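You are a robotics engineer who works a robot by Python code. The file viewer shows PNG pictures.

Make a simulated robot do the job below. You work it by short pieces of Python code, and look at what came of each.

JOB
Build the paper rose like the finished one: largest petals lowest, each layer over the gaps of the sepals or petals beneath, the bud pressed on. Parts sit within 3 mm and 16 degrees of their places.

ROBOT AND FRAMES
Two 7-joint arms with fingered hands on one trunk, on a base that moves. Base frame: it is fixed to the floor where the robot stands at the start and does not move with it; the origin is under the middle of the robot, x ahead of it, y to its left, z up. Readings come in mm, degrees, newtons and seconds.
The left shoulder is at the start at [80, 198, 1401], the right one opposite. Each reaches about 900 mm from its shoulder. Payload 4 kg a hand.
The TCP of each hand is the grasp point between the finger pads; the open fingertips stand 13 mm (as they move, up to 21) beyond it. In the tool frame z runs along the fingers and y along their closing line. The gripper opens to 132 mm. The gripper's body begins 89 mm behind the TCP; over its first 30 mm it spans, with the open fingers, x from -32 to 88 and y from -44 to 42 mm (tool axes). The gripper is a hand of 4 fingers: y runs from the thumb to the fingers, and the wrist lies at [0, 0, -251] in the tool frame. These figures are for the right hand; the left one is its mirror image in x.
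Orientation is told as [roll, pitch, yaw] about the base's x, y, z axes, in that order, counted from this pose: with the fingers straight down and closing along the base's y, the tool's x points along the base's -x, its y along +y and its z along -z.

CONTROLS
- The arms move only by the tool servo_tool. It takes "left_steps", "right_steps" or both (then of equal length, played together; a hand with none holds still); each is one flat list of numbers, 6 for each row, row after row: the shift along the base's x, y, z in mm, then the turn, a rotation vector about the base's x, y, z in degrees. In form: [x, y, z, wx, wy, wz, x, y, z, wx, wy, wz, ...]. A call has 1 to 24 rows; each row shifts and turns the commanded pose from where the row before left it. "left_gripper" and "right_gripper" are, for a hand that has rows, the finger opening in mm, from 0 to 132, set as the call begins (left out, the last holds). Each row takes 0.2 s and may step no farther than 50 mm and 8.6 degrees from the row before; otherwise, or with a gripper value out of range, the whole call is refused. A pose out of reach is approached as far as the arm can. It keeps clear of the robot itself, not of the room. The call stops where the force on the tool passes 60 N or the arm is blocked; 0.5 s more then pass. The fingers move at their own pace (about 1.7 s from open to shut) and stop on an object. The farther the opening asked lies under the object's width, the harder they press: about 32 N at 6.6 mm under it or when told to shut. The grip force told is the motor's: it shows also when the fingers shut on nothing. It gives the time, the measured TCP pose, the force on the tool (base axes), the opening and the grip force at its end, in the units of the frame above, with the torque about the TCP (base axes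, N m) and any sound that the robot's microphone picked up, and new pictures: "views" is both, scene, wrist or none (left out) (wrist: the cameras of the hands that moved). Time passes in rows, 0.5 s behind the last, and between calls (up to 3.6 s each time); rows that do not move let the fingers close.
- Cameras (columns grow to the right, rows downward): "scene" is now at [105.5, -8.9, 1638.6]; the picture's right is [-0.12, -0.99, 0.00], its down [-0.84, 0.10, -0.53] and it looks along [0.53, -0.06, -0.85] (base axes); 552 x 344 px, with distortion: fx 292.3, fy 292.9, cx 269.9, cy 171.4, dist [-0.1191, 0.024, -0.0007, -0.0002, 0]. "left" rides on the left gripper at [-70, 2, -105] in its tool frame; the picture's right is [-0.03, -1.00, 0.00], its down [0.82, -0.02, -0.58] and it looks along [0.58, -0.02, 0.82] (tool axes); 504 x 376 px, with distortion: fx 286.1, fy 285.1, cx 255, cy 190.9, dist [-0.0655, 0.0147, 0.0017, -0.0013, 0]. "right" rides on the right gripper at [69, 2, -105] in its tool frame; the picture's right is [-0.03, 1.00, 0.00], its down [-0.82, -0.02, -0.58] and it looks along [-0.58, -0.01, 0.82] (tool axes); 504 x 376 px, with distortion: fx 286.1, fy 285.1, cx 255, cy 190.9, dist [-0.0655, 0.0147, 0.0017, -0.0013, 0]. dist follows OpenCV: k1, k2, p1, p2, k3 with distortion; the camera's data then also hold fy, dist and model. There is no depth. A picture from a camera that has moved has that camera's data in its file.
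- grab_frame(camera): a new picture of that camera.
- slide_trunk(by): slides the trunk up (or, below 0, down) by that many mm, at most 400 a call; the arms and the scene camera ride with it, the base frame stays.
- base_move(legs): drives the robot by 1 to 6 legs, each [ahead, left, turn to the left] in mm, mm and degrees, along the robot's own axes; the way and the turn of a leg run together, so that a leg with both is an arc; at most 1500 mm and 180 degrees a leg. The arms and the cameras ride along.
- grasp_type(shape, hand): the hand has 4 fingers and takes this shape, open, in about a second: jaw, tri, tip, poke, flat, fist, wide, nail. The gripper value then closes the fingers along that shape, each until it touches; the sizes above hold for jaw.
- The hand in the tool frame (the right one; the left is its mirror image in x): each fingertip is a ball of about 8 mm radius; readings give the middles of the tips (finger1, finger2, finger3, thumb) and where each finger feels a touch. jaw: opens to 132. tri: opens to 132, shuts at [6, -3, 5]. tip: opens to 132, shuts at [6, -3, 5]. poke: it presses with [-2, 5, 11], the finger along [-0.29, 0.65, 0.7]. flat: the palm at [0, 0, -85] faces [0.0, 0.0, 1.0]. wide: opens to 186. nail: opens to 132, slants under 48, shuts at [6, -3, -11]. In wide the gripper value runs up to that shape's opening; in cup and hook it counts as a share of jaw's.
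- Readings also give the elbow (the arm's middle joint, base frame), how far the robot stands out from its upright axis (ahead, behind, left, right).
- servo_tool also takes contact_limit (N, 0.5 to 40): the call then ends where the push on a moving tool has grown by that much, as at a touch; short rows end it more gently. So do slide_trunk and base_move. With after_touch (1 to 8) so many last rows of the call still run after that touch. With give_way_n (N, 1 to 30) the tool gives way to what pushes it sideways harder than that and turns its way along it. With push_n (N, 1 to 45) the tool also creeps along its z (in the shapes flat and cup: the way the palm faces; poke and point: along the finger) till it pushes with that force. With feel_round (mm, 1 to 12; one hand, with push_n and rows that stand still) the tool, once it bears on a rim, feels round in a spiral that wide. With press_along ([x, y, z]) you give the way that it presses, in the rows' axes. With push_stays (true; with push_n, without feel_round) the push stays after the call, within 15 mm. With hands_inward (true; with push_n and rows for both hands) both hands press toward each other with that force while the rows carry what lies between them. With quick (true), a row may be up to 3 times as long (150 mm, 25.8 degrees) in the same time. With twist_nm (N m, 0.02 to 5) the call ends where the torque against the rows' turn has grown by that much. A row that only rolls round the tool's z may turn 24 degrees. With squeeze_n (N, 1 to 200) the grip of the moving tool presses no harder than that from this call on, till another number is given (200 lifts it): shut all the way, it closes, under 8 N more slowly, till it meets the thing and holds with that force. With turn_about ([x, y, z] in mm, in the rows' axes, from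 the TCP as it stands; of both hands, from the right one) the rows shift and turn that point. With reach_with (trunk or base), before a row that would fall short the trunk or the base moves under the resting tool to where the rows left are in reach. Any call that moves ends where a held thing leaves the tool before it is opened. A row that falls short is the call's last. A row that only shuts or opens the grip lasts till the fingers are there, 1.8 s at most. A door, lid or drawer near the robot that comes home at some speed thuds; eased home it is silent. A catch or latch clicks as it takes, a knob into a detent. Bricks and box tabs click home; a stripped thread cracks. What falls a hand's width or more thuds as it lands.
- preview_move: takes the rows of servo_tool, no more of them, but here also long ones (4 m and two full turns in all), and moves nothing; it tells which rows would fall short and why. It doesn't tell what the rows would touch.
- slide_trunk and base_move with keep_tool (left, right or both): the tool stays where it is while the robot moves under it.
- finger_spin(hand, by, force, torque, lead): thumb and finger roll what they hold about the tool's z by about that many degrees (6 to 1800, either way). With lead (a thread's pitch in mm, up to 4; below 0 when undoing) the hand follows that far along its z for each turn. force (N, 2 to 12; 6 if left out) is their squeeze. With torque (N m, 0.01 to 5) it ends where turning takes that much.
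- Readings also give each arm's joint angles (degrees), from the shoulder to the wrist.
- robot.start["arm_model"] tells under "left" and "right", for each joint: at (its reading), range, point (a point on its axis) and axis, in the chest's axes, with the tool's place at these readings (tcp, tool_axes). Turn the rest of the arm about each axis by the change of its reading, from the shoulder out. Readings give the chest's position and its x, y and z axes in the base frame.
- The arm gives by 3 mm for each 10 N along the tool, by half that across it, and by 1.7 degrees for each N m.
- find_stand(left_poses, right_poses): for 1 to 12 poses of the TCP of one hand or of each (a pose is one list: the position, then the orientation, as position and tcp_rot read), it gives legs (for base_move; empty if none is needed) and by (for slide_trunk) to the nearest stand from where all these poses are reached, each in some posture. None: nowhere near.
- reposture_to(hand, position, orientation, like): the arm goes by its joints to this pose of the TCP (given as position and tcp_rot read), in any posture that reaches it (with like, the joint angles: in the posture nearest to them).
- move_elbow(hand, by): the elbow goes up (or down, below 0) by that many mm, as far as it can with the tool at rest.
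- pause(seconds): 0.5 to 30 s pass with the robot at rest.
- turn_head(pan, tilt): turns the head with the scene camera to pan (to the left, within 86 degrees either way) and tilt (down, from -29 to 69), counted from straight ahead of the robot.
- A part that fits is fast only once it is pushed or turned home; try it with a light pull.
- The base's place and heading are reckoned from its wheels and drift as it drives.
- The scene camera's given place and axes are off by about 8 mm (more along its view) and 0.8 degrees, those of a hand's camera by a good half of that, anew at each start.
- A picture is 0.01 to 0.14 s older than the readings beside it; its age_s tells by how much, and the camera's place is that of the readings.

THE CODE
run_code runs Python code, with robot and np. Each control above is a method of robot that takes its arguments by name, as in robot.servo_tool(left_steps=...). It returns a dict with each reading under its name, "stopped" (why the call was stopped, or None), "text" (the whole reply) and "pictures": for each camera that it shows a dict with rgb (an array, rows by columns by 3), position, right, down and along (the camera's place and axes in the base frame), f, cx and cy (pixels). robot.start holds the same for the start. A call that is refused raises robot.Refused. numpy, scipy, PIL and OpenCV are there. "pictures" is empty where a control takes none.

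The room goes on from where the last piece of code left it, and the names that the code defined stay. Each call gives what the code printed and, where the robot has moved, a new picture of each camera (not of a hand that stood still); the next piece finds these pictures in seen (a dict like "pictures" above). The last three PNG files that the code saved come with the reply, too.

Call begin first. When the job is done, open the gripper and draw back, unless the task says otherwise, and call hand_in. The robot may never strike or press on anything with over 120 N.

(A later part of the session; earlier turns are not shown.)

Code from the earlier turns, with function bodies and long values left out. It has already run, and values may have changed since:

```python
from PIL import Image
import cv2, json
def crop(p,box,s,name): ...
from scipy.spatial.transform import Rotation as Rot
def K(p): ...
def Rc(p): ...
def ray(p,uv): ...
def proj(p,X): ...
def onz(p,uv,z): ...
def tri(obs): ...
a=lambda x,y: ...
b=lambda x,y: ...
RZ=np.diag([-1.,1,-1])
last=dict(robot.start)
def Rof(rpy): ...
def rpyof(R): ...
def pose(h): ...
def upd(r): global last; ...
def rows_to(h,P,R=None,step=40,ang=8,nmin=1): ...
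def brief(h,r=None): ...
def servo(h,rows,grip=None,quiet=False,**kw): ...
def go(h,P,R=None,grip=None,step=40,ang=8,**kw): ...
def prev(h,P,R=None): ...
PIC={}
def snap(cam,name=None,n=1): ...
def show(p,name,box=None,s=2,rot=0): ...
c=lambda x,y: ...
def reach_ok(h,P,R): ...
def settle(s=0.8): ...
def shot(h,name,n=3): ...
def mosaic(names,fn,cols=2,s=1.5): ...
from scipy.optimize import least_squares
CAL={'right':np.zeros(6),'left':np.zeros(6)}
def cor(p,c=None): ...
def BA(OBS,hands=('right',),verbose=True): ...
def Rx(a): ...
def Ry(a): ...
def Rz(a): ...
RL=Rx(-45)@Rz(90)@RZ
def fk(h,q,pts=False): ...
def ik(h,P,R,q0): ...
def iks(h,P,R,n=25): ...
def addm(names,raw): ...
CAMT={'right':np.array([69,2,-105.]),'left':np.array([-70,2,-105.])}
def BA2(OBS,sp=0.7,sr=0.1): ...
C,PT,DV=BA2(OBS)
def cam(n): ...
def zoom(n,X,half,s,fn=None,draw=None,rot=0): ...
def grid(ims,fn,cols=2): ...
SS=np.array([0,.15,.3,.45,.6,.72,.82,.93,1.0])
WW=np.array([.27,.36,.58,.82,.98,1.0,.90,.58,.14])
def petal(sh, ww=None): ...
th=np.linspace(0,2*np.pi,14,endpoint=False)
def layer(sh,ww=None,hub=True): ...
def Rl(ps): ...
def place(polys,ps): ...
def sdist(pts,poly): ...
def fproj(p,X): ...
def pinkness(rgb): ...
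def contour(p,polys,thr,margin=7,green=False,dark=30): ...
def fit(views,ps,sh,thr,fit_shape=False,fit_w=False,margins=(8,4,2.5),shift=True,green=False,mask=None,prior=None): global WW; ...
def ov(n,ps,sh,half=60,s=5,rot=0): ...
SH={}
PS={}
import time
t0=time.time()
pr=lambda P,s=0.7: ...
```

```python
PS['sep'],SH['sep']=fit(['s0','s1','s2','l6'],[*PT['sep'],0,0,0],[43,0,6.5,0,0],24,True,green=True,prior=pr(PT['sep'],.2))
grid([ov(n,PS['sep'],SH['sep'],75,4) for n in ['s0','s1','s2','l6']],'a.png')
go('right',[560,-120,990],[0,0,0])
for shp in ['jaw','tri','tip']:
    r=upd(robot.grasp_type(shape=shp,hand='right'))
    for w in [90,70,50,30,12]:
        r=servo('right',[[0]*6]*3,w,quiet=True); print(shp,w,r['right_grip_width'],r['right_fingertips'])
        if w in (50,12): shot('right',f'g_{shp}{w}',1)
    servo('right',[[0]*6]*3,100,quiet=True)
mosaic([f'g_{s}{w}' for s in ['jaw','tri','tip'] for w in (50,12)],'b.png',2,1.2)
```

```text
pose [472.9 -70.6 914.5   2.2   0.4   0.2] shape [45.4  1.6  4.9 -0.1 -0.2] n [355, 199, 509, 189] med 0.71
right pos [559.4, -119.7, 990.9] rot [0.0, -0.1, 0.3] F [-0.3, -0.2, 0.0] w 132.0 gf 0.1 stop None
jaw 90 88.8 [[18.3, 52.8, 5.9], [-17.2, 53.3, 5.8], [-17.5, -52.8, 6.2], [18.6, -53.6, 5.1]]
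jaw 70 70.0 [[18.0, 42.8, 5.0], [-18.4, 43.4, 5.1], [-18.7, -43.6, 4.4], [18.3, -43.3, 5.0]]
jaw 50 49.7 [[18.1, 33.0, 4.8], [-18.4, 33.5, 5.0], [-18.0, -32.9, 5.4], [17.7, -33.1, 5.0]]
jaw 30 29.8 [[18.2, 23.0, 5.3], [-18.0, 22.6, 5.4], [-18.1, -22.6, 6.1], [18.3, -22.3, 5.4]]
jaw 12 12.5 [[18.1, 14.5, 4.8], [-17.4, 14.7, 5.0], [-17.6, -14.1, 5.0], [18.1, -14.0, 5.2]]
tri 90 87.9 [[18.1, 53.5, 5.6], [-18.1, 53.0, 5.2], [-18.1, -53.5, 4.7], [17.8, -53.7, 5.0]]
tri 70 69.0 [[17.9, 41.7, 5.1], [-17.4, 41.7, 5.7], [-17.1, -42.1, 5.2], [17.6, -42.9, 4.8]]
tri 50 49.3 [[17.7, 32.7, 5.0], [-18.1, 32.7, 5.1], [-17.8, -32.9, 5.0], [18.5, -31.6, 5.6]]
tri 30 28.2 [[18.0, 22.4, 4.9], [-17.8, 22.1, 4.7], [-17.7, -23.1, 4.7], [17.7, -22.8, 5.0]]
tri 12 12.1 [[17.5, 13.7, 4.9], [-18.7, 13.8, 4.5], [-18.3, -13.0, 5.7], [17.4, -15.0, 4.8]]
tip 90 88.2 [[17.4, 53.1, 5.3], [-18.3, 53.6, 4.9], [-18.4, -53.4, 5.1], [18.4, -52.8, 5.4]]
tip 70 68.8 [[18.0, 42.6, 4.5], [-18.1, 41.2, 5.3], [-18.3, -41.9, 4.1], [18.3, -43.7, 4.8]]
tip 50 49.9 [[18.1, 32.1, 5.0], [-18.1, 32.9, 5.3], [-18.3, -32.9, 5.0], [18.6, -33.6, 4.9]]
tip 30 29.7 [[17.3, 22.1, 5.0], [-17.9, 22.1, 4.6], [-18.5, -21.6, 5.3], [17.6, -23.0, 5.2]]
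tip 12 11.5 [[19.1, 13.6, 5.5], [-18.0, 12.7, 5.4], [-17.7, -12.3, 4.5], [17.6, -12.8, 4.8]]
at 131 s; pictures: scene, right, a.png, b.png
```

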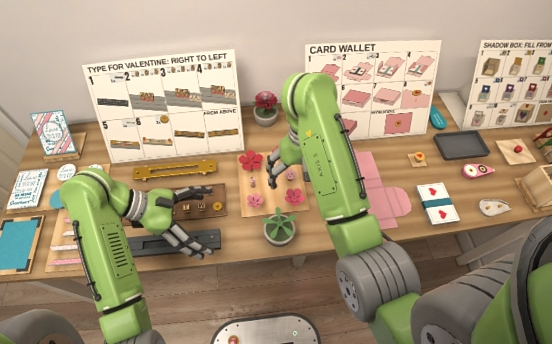

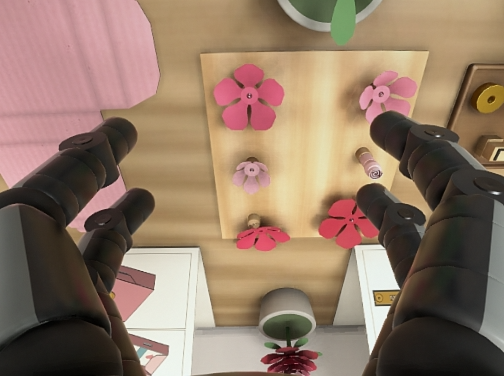

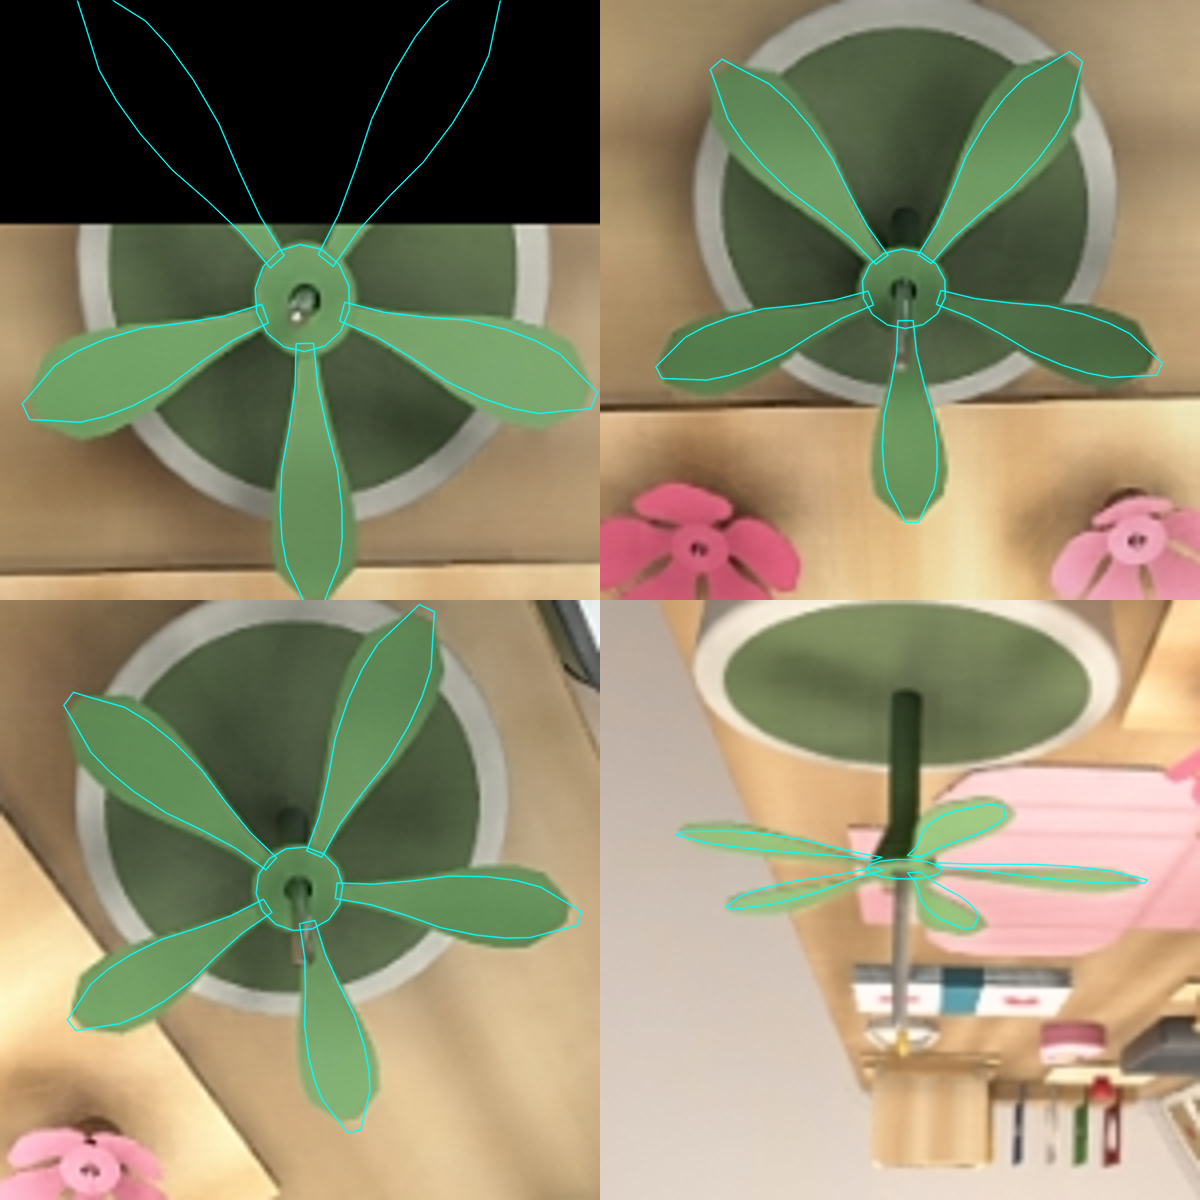

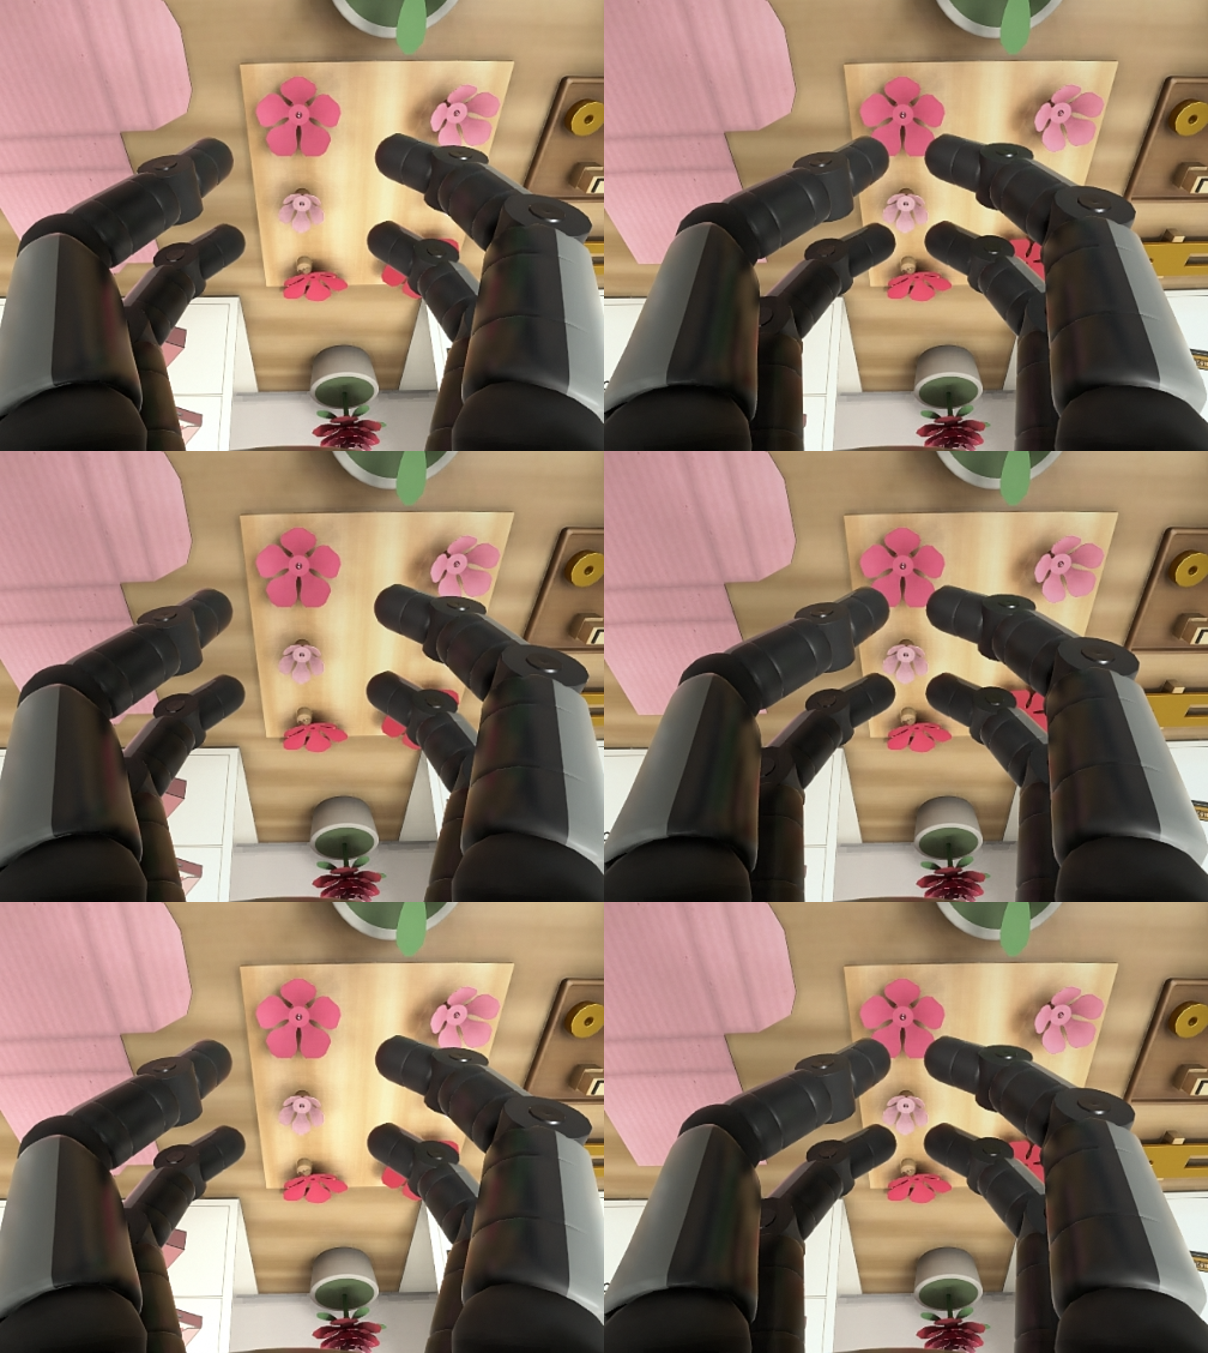

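```python
def dense(P,k=12):
    Q=np.vstack([P,P[:1]]); return np.concatenate([Q[i]+(Q[i+1]-Q[i])*np.linspace(0,1,k,endpoint=False)[:,None] for i in range(len(P))])
def contacts(sh,rel,dx=0):
    pts=np.concatenate([dense(P) for P in layer(sh,hub=False)])@Rz(rel).T; out=[]
    for fx in (18+dx,-18+dx):
        for sg in (1,-1):
            m=np.abs(pts[:,0]-fx)<8; q=pts[m]; yy=sg*q[:,1]+np.sqrt(64-(q[:,0]-fx)**2); i=yy.argmax()
            out.append((round(yy[i],1),round(float(np.degrees(np.arcsin((fx-q[i,0])/8)))),round(q[i,2],1)))
    return out
for k in ['big','fallen','pink','lpink','small']:
    for rel in (0,9,18): print(k,rel,[tuple(float(v) for v in t) for t in contacts(SH[k],rel)])
upd(robot.grasp_type(shape='jaw',hand='right'))
go('right',[500,-70,1000],[0,0,90])
ims=[]
for w in (70,45,20):
    servo('right',[[0]*6]*3,w,quiet=True); shot('left',f'fp{w}',2); ims.append(zoom(f'fp{w}',np.array(last['right_position'])+[0,0,20],70,5,rot=180))
grid(ims,'a.png',2)
```

```text
big 0 [(42.5, 20.0, 6.3), (42.5, 20.0, 6.3), (37.3, 2.0, 5.9), (37.3, 2.0, 5.9)]
big 9 [(40.1, 42.0, 6.1), (42.5, 26.0, 6.3), (34.1, 7.0, 5.4), (39.0, -13.0, 6.0)]
big 18 [(38.3, 39.0, 5.9), (41.0, 3.0, 6.2), (38.3, -39.0, 5.9), (41.0, -3.0, 6.2)]
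fallen 0 [(37.0, 36.0, 11.6), (37.0, 36.0, 11.6), (33.3, -17.0, 10.5), (33.3, -17.0, 10.5)]
fallen 9 [(34.3, 41.0, 11.0), (37.0, 25.0, 11.6), (30.9, -2.0, 10.1), (34.5, -11.0, 11.1)]
fallen 18 [(32.5, 54.0, 10.5), (36.6, 8.0, 11.6), (32.5, -54.0, 10.5), (36.6, -8.0, 11.6)]
pink 0 [(30.7, 51.0, 14.1), (30.7, 51.0, 14.1), (28.7, -23.0, 12.8), (28.7, -23.0, 12.8)]
pink 9 [(28.6, 42.0, 12.7), (31.6, 26.0, 14.2), (27.5, -10.0, 12.4), (30.2, -11.0, 13.9)]
pink 18 [(25.8, 61.0, 11.5), (31.7, 27.0, 14.2), (25.8, -61.0, 11.5), (31.7, -27.0, 14.2)]
lpink 0 [(23.5, 51.0, 14.2), (23.5, 51.0, 14.2), (23.9, -21.0, 14.6), (23.9, -21.0, 14.6)]
lpink 9 [(22.2, 57.0, 13.3), (25.6, 42.0, 15.4), (22.8, -29.0, 13.5), (25.4, -24.0, 15.4)]
lpink 18 [(21.6, 16.0, 13.3), (25.5, 36.0, 15.4), (21.6, -16.0, 13.3), (25.5, -36.0, 15.4)]
small 0 [(16.6, 59.0, 11.6), (16.6, 59.0, 11.6), (18.9, -34.0, 13.8), (18.9, -34.0, 13.8)]
small 9 [(16.0, 29.0, 11.6), (17.5, 56.0, 12.7), (17.7, -31.0, 13.1), (19.0, -44.0, 13.8)]
small 18 [(17.0, 43.0, 11.6), (19.1, 47.0, 13.8), (17.0, -43.0, 11.6), (19.1, -47.0, 13.8)]
right pos [499.3, -68.2, 999.9] rot [0.0, 0.3, 89.7] F [-0.5, 0.0, -0.3] w 131.6 gf 0.0 stop None
at 142 s; pictures: scene, right, a.png
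```

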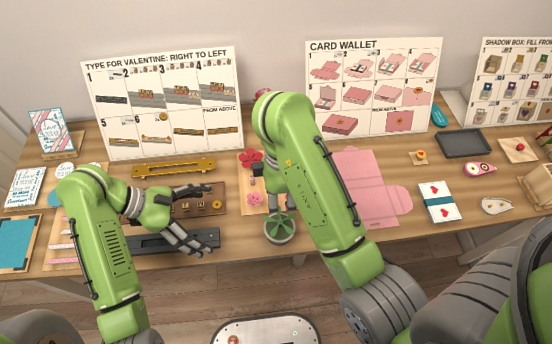

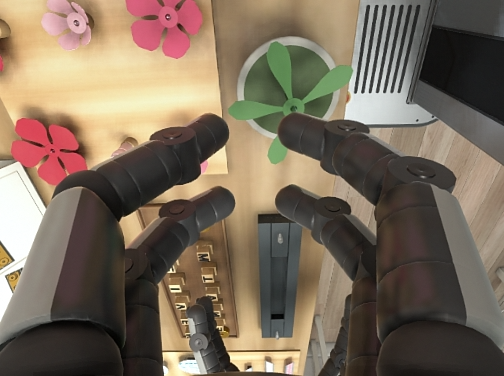

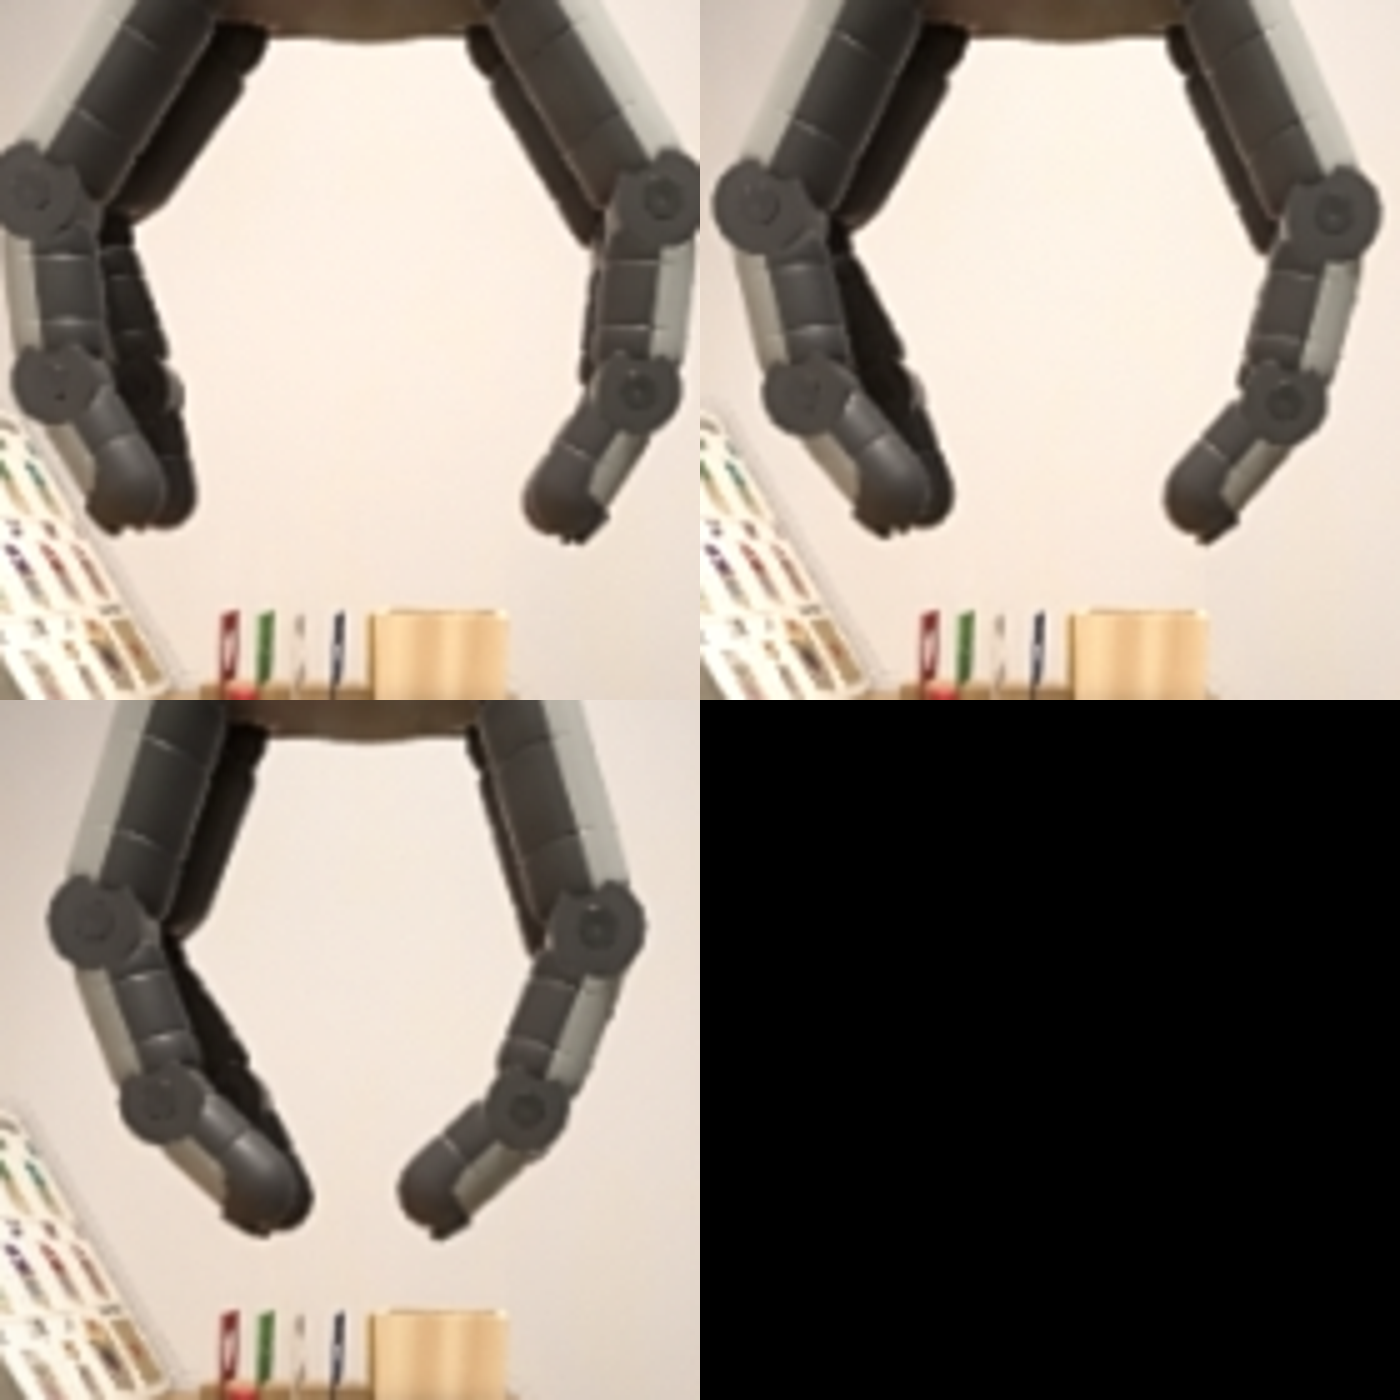

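```python
def ballcirc(p,Cn,r=8):
    d=Cn-p['position']; L=np.linalg.norm(d); d=d/L; a1=np.cross(d,[0.3,0.5,0.8]); a1/=np.linalg.norm(a1); a2=np.cross(d,a1)
    t=np.linspace(0,2*np.pi,40); return Cn-d*r*r/L+r*np.sqrt(1-r*r/L/L)*(np.cos(t)[:,None]*a1+np.sin(t)[:,None]*a2)
def tcp_est(p):
    return 0.5*(p['tcp']+np.array(p['position'])-p['R']@CAMT[p['h']])
def tips(p,w): return [tcp_est(p)+p['R']@np.array([sx*18,sy*(w/2+8),5]) for sx in(1,-1) for sy in (1,-1)]
go('right',[500,-70,990],[0,0,18],grip=60); servo('right',[[0]*6]*3,60)
RL18=Rz(18)@RL
pr_=shot('right','t1'); pl_=shot('left','t2'); w=last['right_grip_width']; print(last['right_fingertips'])
T=tips(pr_,w)
grid([zoom('t1',tcp_est(pr_)-[0,0,5],120,4,draw=[(ballcirc(cam('t1'),t),(0,255,255)) for t in T]),zoom('t2',tcp_est(pr_),48,10,draw=[(ballcirc(cam('t2'),t),(0,255,255)) for t in T],rot=180)],'a.png')
```

```text
right pos [500.5, -70.5, 989.2] rot [-0.4, -0.3, 18.3] F [0.6, -0.6, 0.7] w 59.4 gf 0.0 stop None
right pos [501.0, -70.4, 989.1] rot [-0.2, -0.1, 18.3] F [0.0, -0.7, 1.1] w 59.4 gf 0.1 stop None
[[18.3, 36.4, 4.4], [-18.0, 36.6, 5.4], [-18.1, -36.5, 5.8], [18.0, -38.2, 5.3]]
at 146 s; pictures: scene, right, a.png
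```

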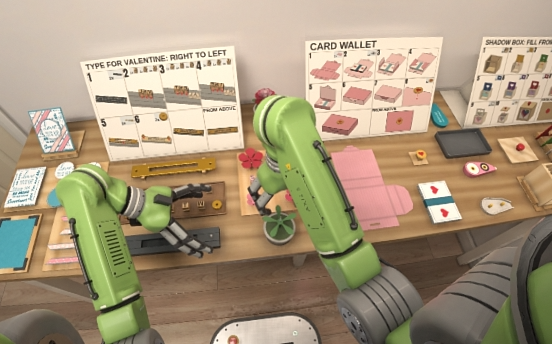

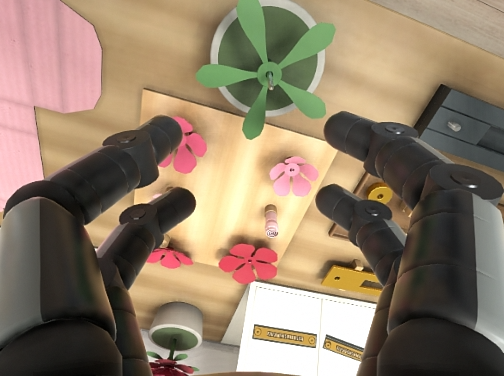

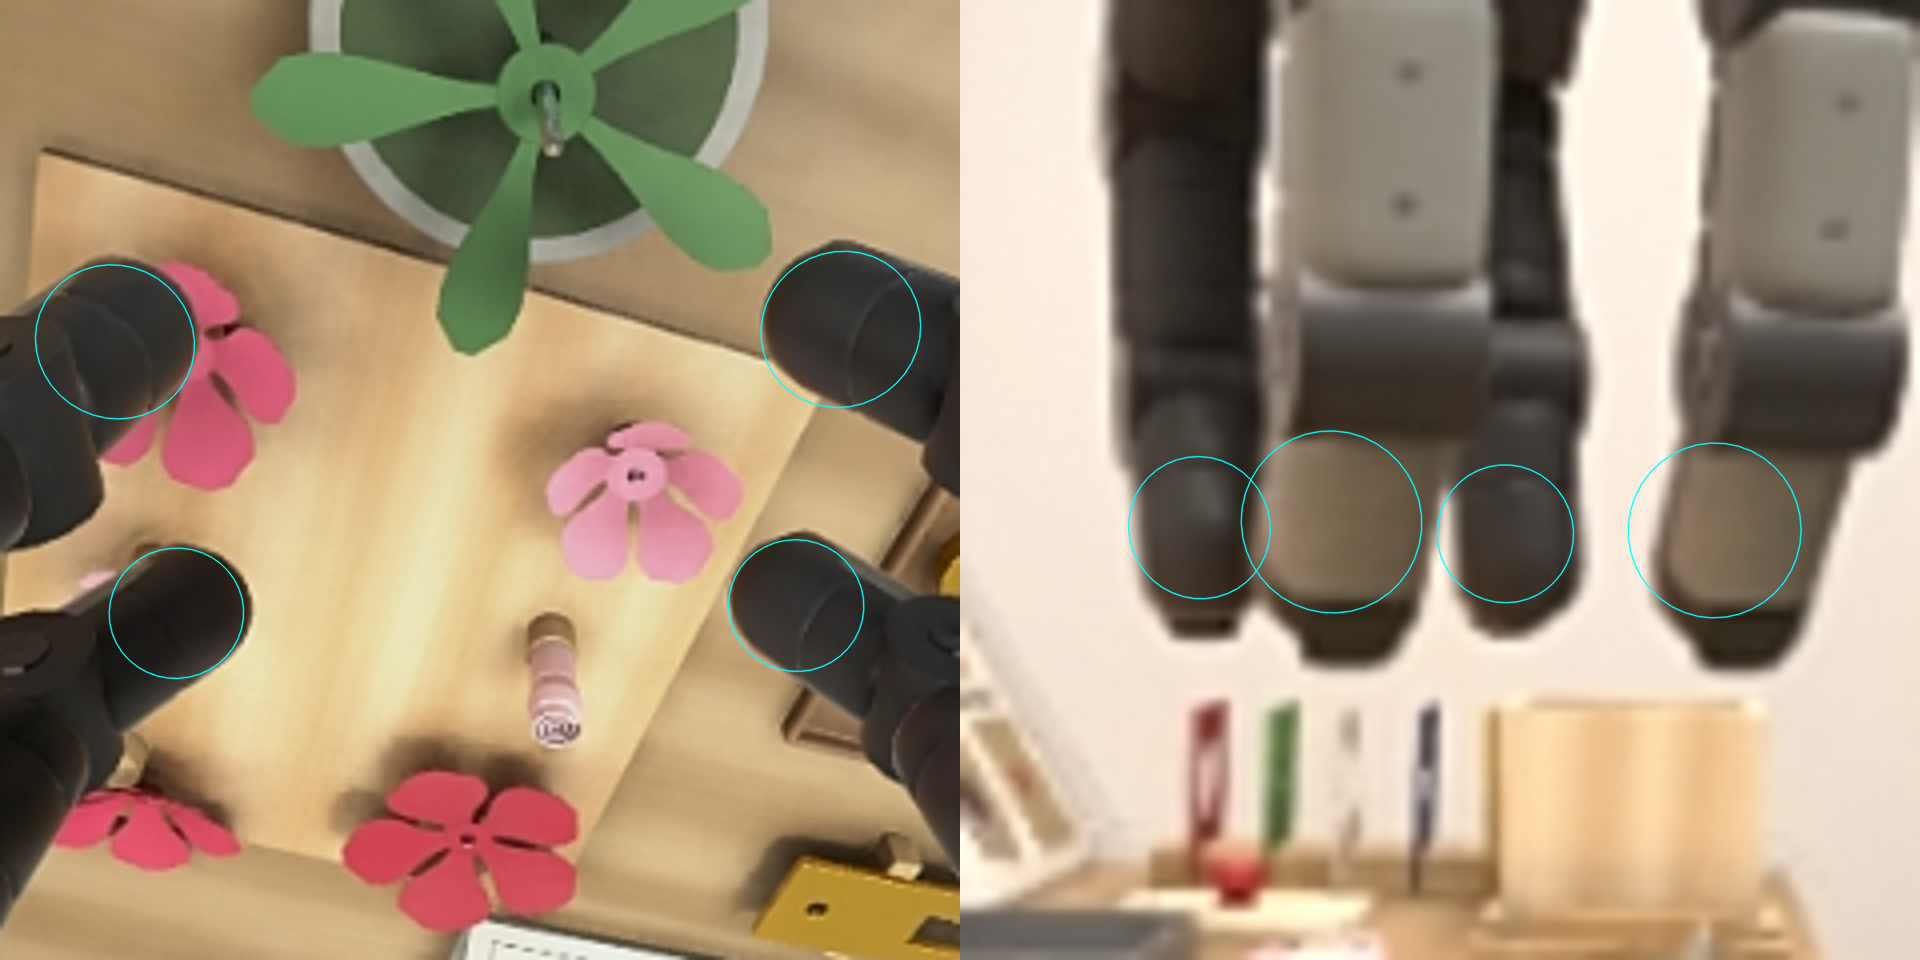

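```python
def goto(h,P,R=None,grip=None,tol=0.9,step=40,**kw):
    r=go(h,P,R,grip,step=step,quiet=True,**kw)
    if r['stopped']: brief(h); return r
    for i in range(2):
        settle(0.5); p=snap(h); e=0.5*(np.array(last[h+'_position'])+p['position']-pose(h)[1]@CAMT[h])
        d=np.array(P)-e
        if np.linalg.norm(d)<tol or np.linalg.norm(d)>8: break
        r=servo(h,[list(d)+[0,0,0]],quiet=True)
    brief(h); return r
STEM=np.array([472.9,-70.3,0])
LOBS=STEM+Rz(18)@np.array([0,70,0])+[0,0,920]
go('right',[473,-70,990],[0,0,108],grip=60)
if reach_ok('left',LOBS,RL18): goto('left',LOBS,RL18)
if reach_ok('right',STEM+[0,0,948.5],[0,0,108]): goto('right',STEM+[0,0,948.5],[0,0,108],step=10)
pr_=shot('right','t1'); pl_=shot('left','t2'); w=last['right_grip_width']; print(last['right_fingertips'],tcp_est(pr_))
T=tips(pr_,w)
grid([zoom('t2',tcp_est(pr_)-[0,0,5],90,8,draw=[(ballcirc(cam('t2'),t),(0,255,255)) for t in T]+[(PT['tip'][None],(255,0,0)),(PT['sep'][None],(255,0,0))],rot=180)],'a.png',1)
```

```text
right pos [472.9, -70.4, 990.6] rot [0.1, 0.1, 107.9] F [0.3, 0.8, 0.8] w 59.4 gf 0.1 stop None
left pos [450.9, -3.0, 920.3] rot [-0.4, 45.2, 108.0] F [-0.2, 0.2, 0.0] w 131.9 gf 0.0 stop None
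right pos [473.0, -70.5, 948.5] rot [-0.2, -0.4, 108.2] F [0.0, 0.2, 0.6] w 59.4 gf 0.1 stop None
[[18.3, 36.4, 4.4], [-18.0, 36.6, 5.4], [-18.1, -36.5, 5.8], [18.0, -38.2, 5.3]] [472.74725238 -71.03764128 948.49395811]
at 157 s; pictures: scene, right, left, a.png
```

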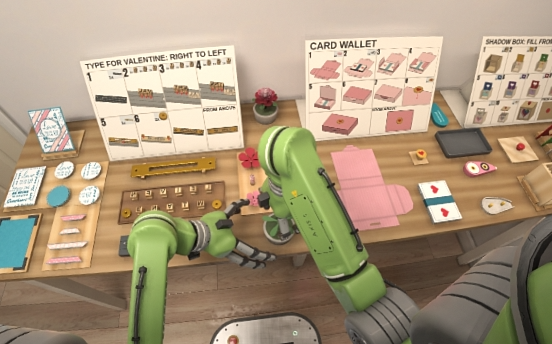

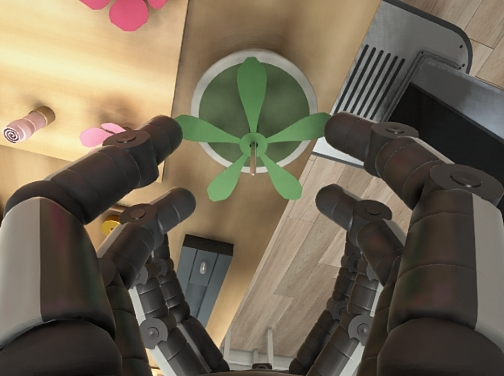

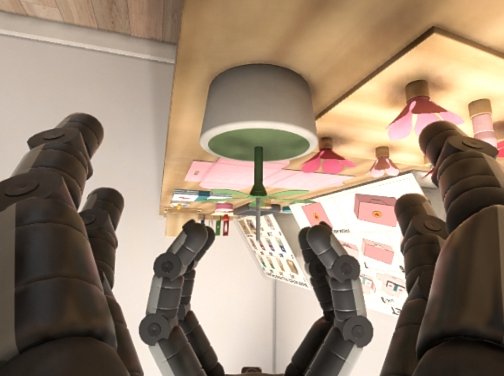

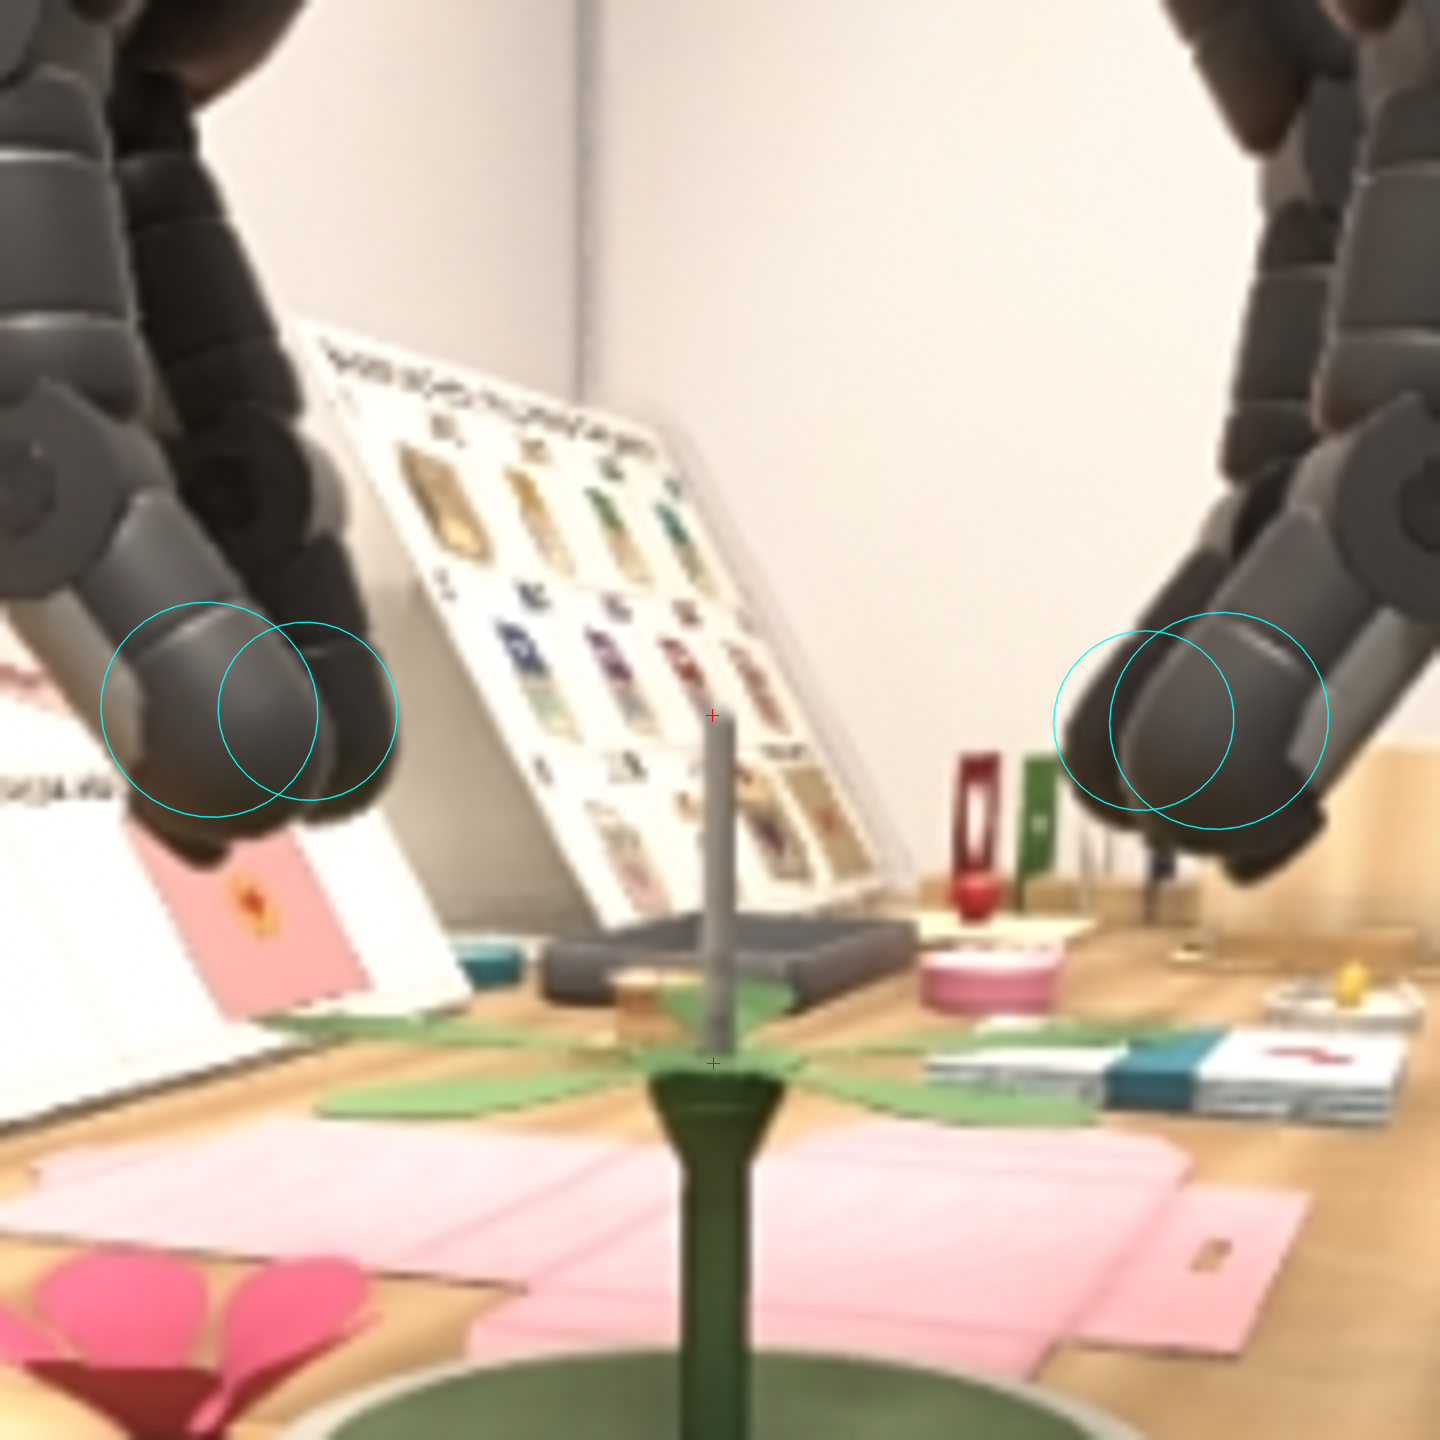

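```python
go('right',[473,-70,1000],[0,0,108],step=20)
go('right',[560,-90,1000],[0,0,18])
go('left',[470,70,950],RL18,quiet=True)
LP=[610,85,905];LR=Rz(40)@RL
if reach_ok('left',[590,90,950],LR): go('left',[590,90,950],LR,quiet=True); go('left',LP,LR)
psi=PS['big'][5]-18
G=PS['big'][:3]+Rz(psi)@np.array([0,-1.35,0]); G[2]=869
print(G,psi)
go('right',G+[0,0,70],[0,0,psi],grip=78)
goto('right',G+[0,0,25],[0,0,psi],step=15)
def rel(ps,p):
    # layer pose in hand-levelled frame (x fwd, y closing, z up) relative to the TCP
    Rh=p['R']@RZ; d=Rh.T@(ps[:3]-tcp_est(p)); M=Rh.T@Rl(ps); n=M[:,2]
    return np.array([*d,np.degrees(-np.arcsin(n[1])),np.degrees(np.arcsin(n[0])),np.degrees(np.arctan2(M[1,0]-M[0,1],M[0,0]+M[1,1]))])
p=shot('right','h'); ps,_=fit(['h'],PS['big'],SH['big'],16,shift=False,margins=(6,2.5)); print('rel',rel(ps,p).round(1))
shot('left','k')
grid([ov('h',ps,SH['big'],120,3),zoom('k',ps[:3]+[0,0,10],60,6,rot=180)],'a.png')
```

```text
right pos [472.7, -69.4, 994.3] rot [0.1, 0.1, 108.2] F [0.2, -0.3, 0.3] w 59.4 gf 0.0 stop None
right pos [560.2, -89.0, 999.9] rot [-0.3, 0.5, 17.6] F [0.3, -0.5, -0.1] w 59.4 gf 0.0 stop None
left pos [609.1, 82.9, 906.3] rot [0.2, 45.0, 130.3] F [-0.3, 1.0, -0.1] w 131.9 gf 0.0 stop None
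[701.11737045 -18.38065101 869.        ] -17.93877435506942
right pos [702.9, -18.9, 938.8] rot [0.0, -0.2, -17.9] F [0.0, 0.0, -0.1] w 76.5 gf 0.1 stop None
right pos [702.2, -19.5, 894.0] rot [-0.1, -0.2, -18.0] F [-0.3, 0.7, 0.0] w 76.5 gf 0.1 stop None
pose [701.4 -17.5 856.2  -0.2   0.1   0.1] shape [38.   6.3 14.7  0.3  1.1] n [583] med 0.17
rel [ -0.7   1.7 -36.9  -0.1   0.3  18.1]
at 172 s; pictures: scene, right, left, a.png
```

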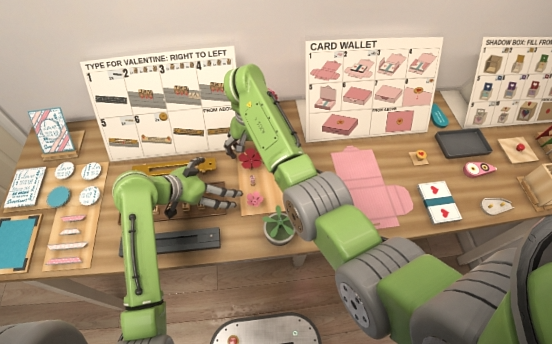

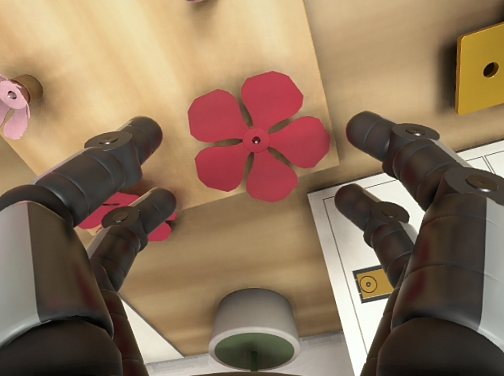

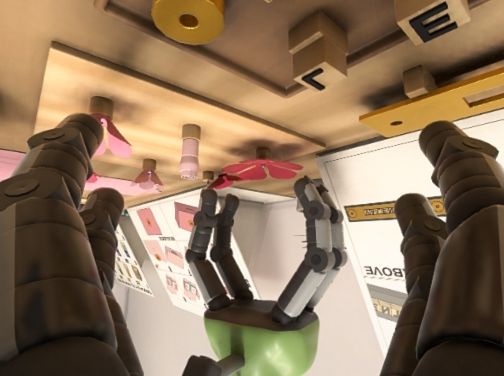

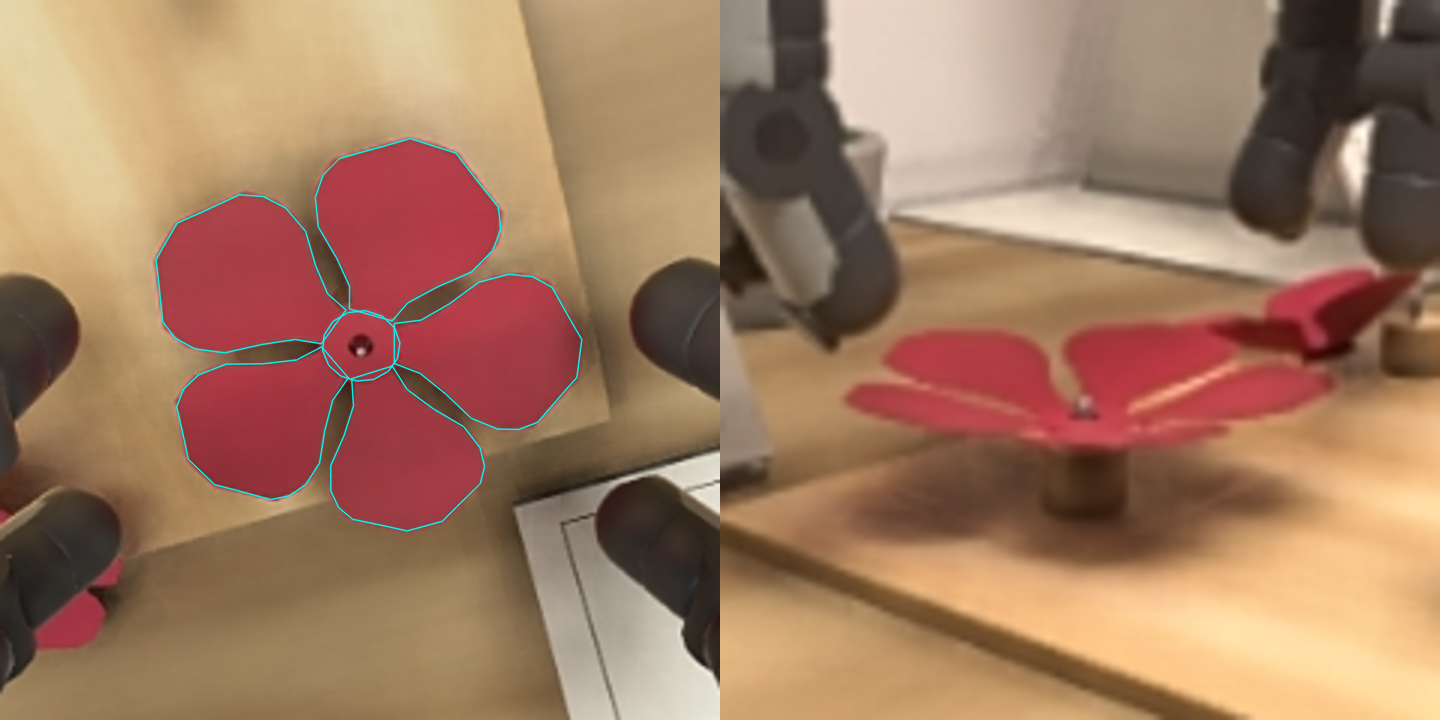

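```python
def look(k,ps0,thr,name='h',**kw):
    p=shot('right',name,2); ps,_=fit([name],ps0,SH[k],thr,shift=False,margins=kw.pop('margins',(6,2.5)),**kw); r_=rel(ps,p); print('rel',r_.round(1)); return ps,r_
def nudge(d,step=5,w=(0,0,0),h='right',**kw):
    d=np.array(d,float); n=int(max(1,np.ceil(np.linalg.norm(d)/step),np.ceil(np.linalg.norm(w)/4)))
    return servo(h,[list(d/n)+list(np.array(w)/n)]*n,**kw)
Rh=lambda: pose('right')[1]@RZ
tgt=np.array([0,1.35,-12.3])
nudge(Rh()@(rel(ps,PIC['h'])[:3]-tgt))
ps,r_=look('big',ps,16); shot('left','k')
grid([ov('h',ps,SH['big'],120,3),zoom('k',ps[:3]+[0,0,10],60,6,rot=180)],'a.png')
```

```text
right pos [701.5, -18.5, 869.4] rot [0.0, -0.2, -18.2] F [0.6, 0.2, -0.9] w 76.5 gf 0.1 stop None
pose [702.1 -16.3 857.7  -0.1   0.2   0.1] shape [38.   6.3 14.7  0.3  1.1] n [584] med 0.18
rel [  0.6   2.  -11.5  -0.2   0.3  18.1]
at 175 s; pictures: scene, right, a.png
```

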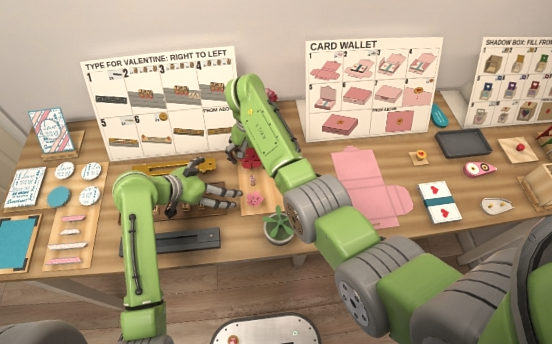

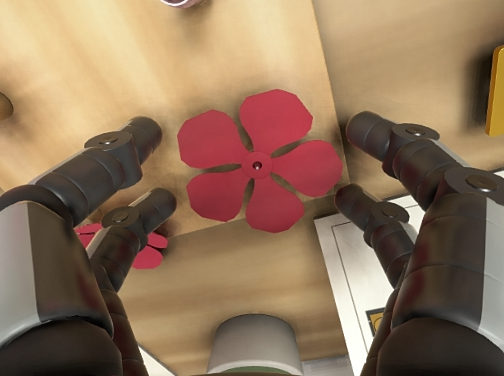

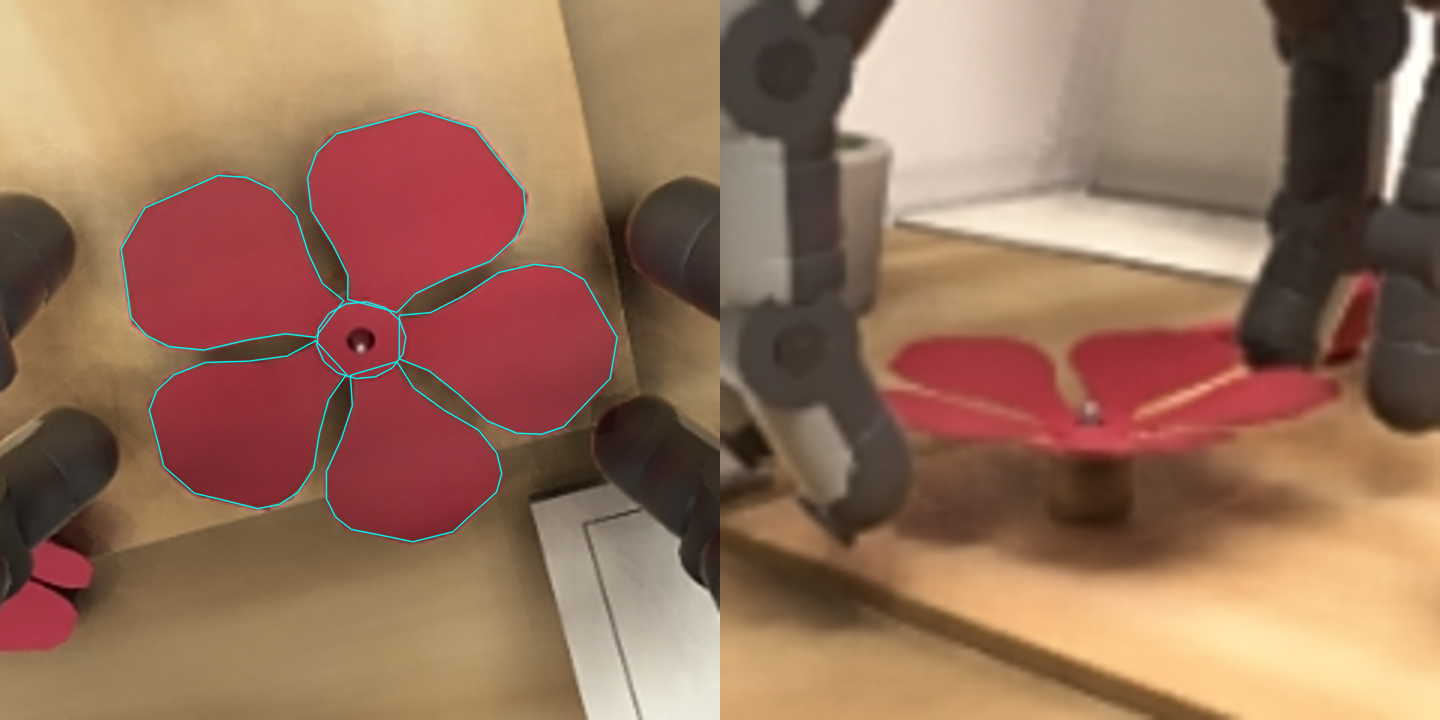

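```python
nudge(Rh()@(r_[:3]-tgt),grip=70,squeeze_n=3)
ps,r_=look('big',ps,16)
r=servo('right',[[0]*6]*6,0,squeeze_n=3); print(r['text'])
ps,r_=look('big',ps,16); shot('left','k'); brief('right')
grid([ov('h',ps,SH['big'],120,3),zoom('k',ps[:3]+[0,0,10],60,6,rot=180)],'a.png')
```

```text
right pos [700.6, -17.1, 868.5] rot [0.0, -0.2, -18.1] F [-0.9, 0.2, -0.5] w 69.2 gf 0.0 stop None
pose [701.3 -16.5 857.1  -0.    0.2   0.1] shape [38.   6.3 14.7  0.3  1.1] n [512] med 0.19
rel [ -0.3   1.2 -11.6  -0.1   0.4  18.1]
right pos [702.7, -15.9, 869.7] rot [0.1, -0.3, -18.0] F [2.5, 3.6, -1.5] w 32.8 gf 0.1 stop None
t: 178.3
left_position: [608.9, 83.2, 904.5]
left_tcp_rot: [-0.1, 44.7, 129.9]
left_ft_force: [-0.8, -0.3, -0.4]
left_mean force: [0.05, 0.14, 0.09]
left_moment: [-0.01, 0.0, -0.03]
left_grip_width: 131.9
left_grip_force: 0.2
left_shape: jaw
left_fingertips: [[-18.2, 73.8, 4.6], [18.4, 73.7, 5.3], [18.3, -73.8, 5.1], [-17.3, -74.0, 5.1]]
left_joint angles: [3.4, -21.2, 34.6, 94.9, 63.8, -95.5, -112.1]
left_elbow: [192.2, 198.4, 1024.3]
right_position: [702.7, -15.9, 869.7]
right_tcp_rot: [0.1, -0.3, -18.0]
right_ft_force: [2.5, 3.6, -1.5]
right_mean force: [0.74, 0.73, -0.11]
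right_moment: [0.01, -0.06, -0.03]
right_grip_width: 32.8
right_grip_force: 0.1
right_shape: jaw
right_fingertips: [[18.2, 27.1, 5.9], [-17.7, 27.0, 6.7], [-18.4, -18.4, 4.6], [17.8, -26.0, 4.6]]
right_touch: [[15.5, 25.8, 15.0], [-15.2, 26.3, 15.0], [-17.1, -27.0, -14.1], -]
right_joint angles: [-19.1, 29.6, 24.9, 42.7, 139.3, 119.4, 86.6]
right_elbow: [408.3, -119.7, 1119.1]
right joints allow a turn about the tool's z of: [80.0, -260.0]
trunk travel left (down, up): [-745.0, 95.0]
robot x, y, heading: [105.8, 0.9, 0.0]
stands out: [655.0, 275.0, 275.0, 283.0]
chest position: [102.6, 1.0, 1333.5]
chest axes: [[1.0, 0.0008, -0.0028], [-0.0008, 1.0, -0.001], [0.0028, 0.001, 1.0]]
head pan, tilt: [-6.8, 57.8]
pose [702.4 -14.9 861.5 -27.3  10.9  -3.4] shape [38.   6.3 14.7  0.3  1.1] n [410] med 0.24
rel [ -0.3   0.5  -7.7 -29.5   2.1  14.7]
right pos [701.9, -17.8, 868.8] rot [0.0, -0.3, -18.1] F [-0.7, 0.2, 0.4] w 17.6 gf 0.1 stop None
at 181 s; pictures: scene, right, a.png
```

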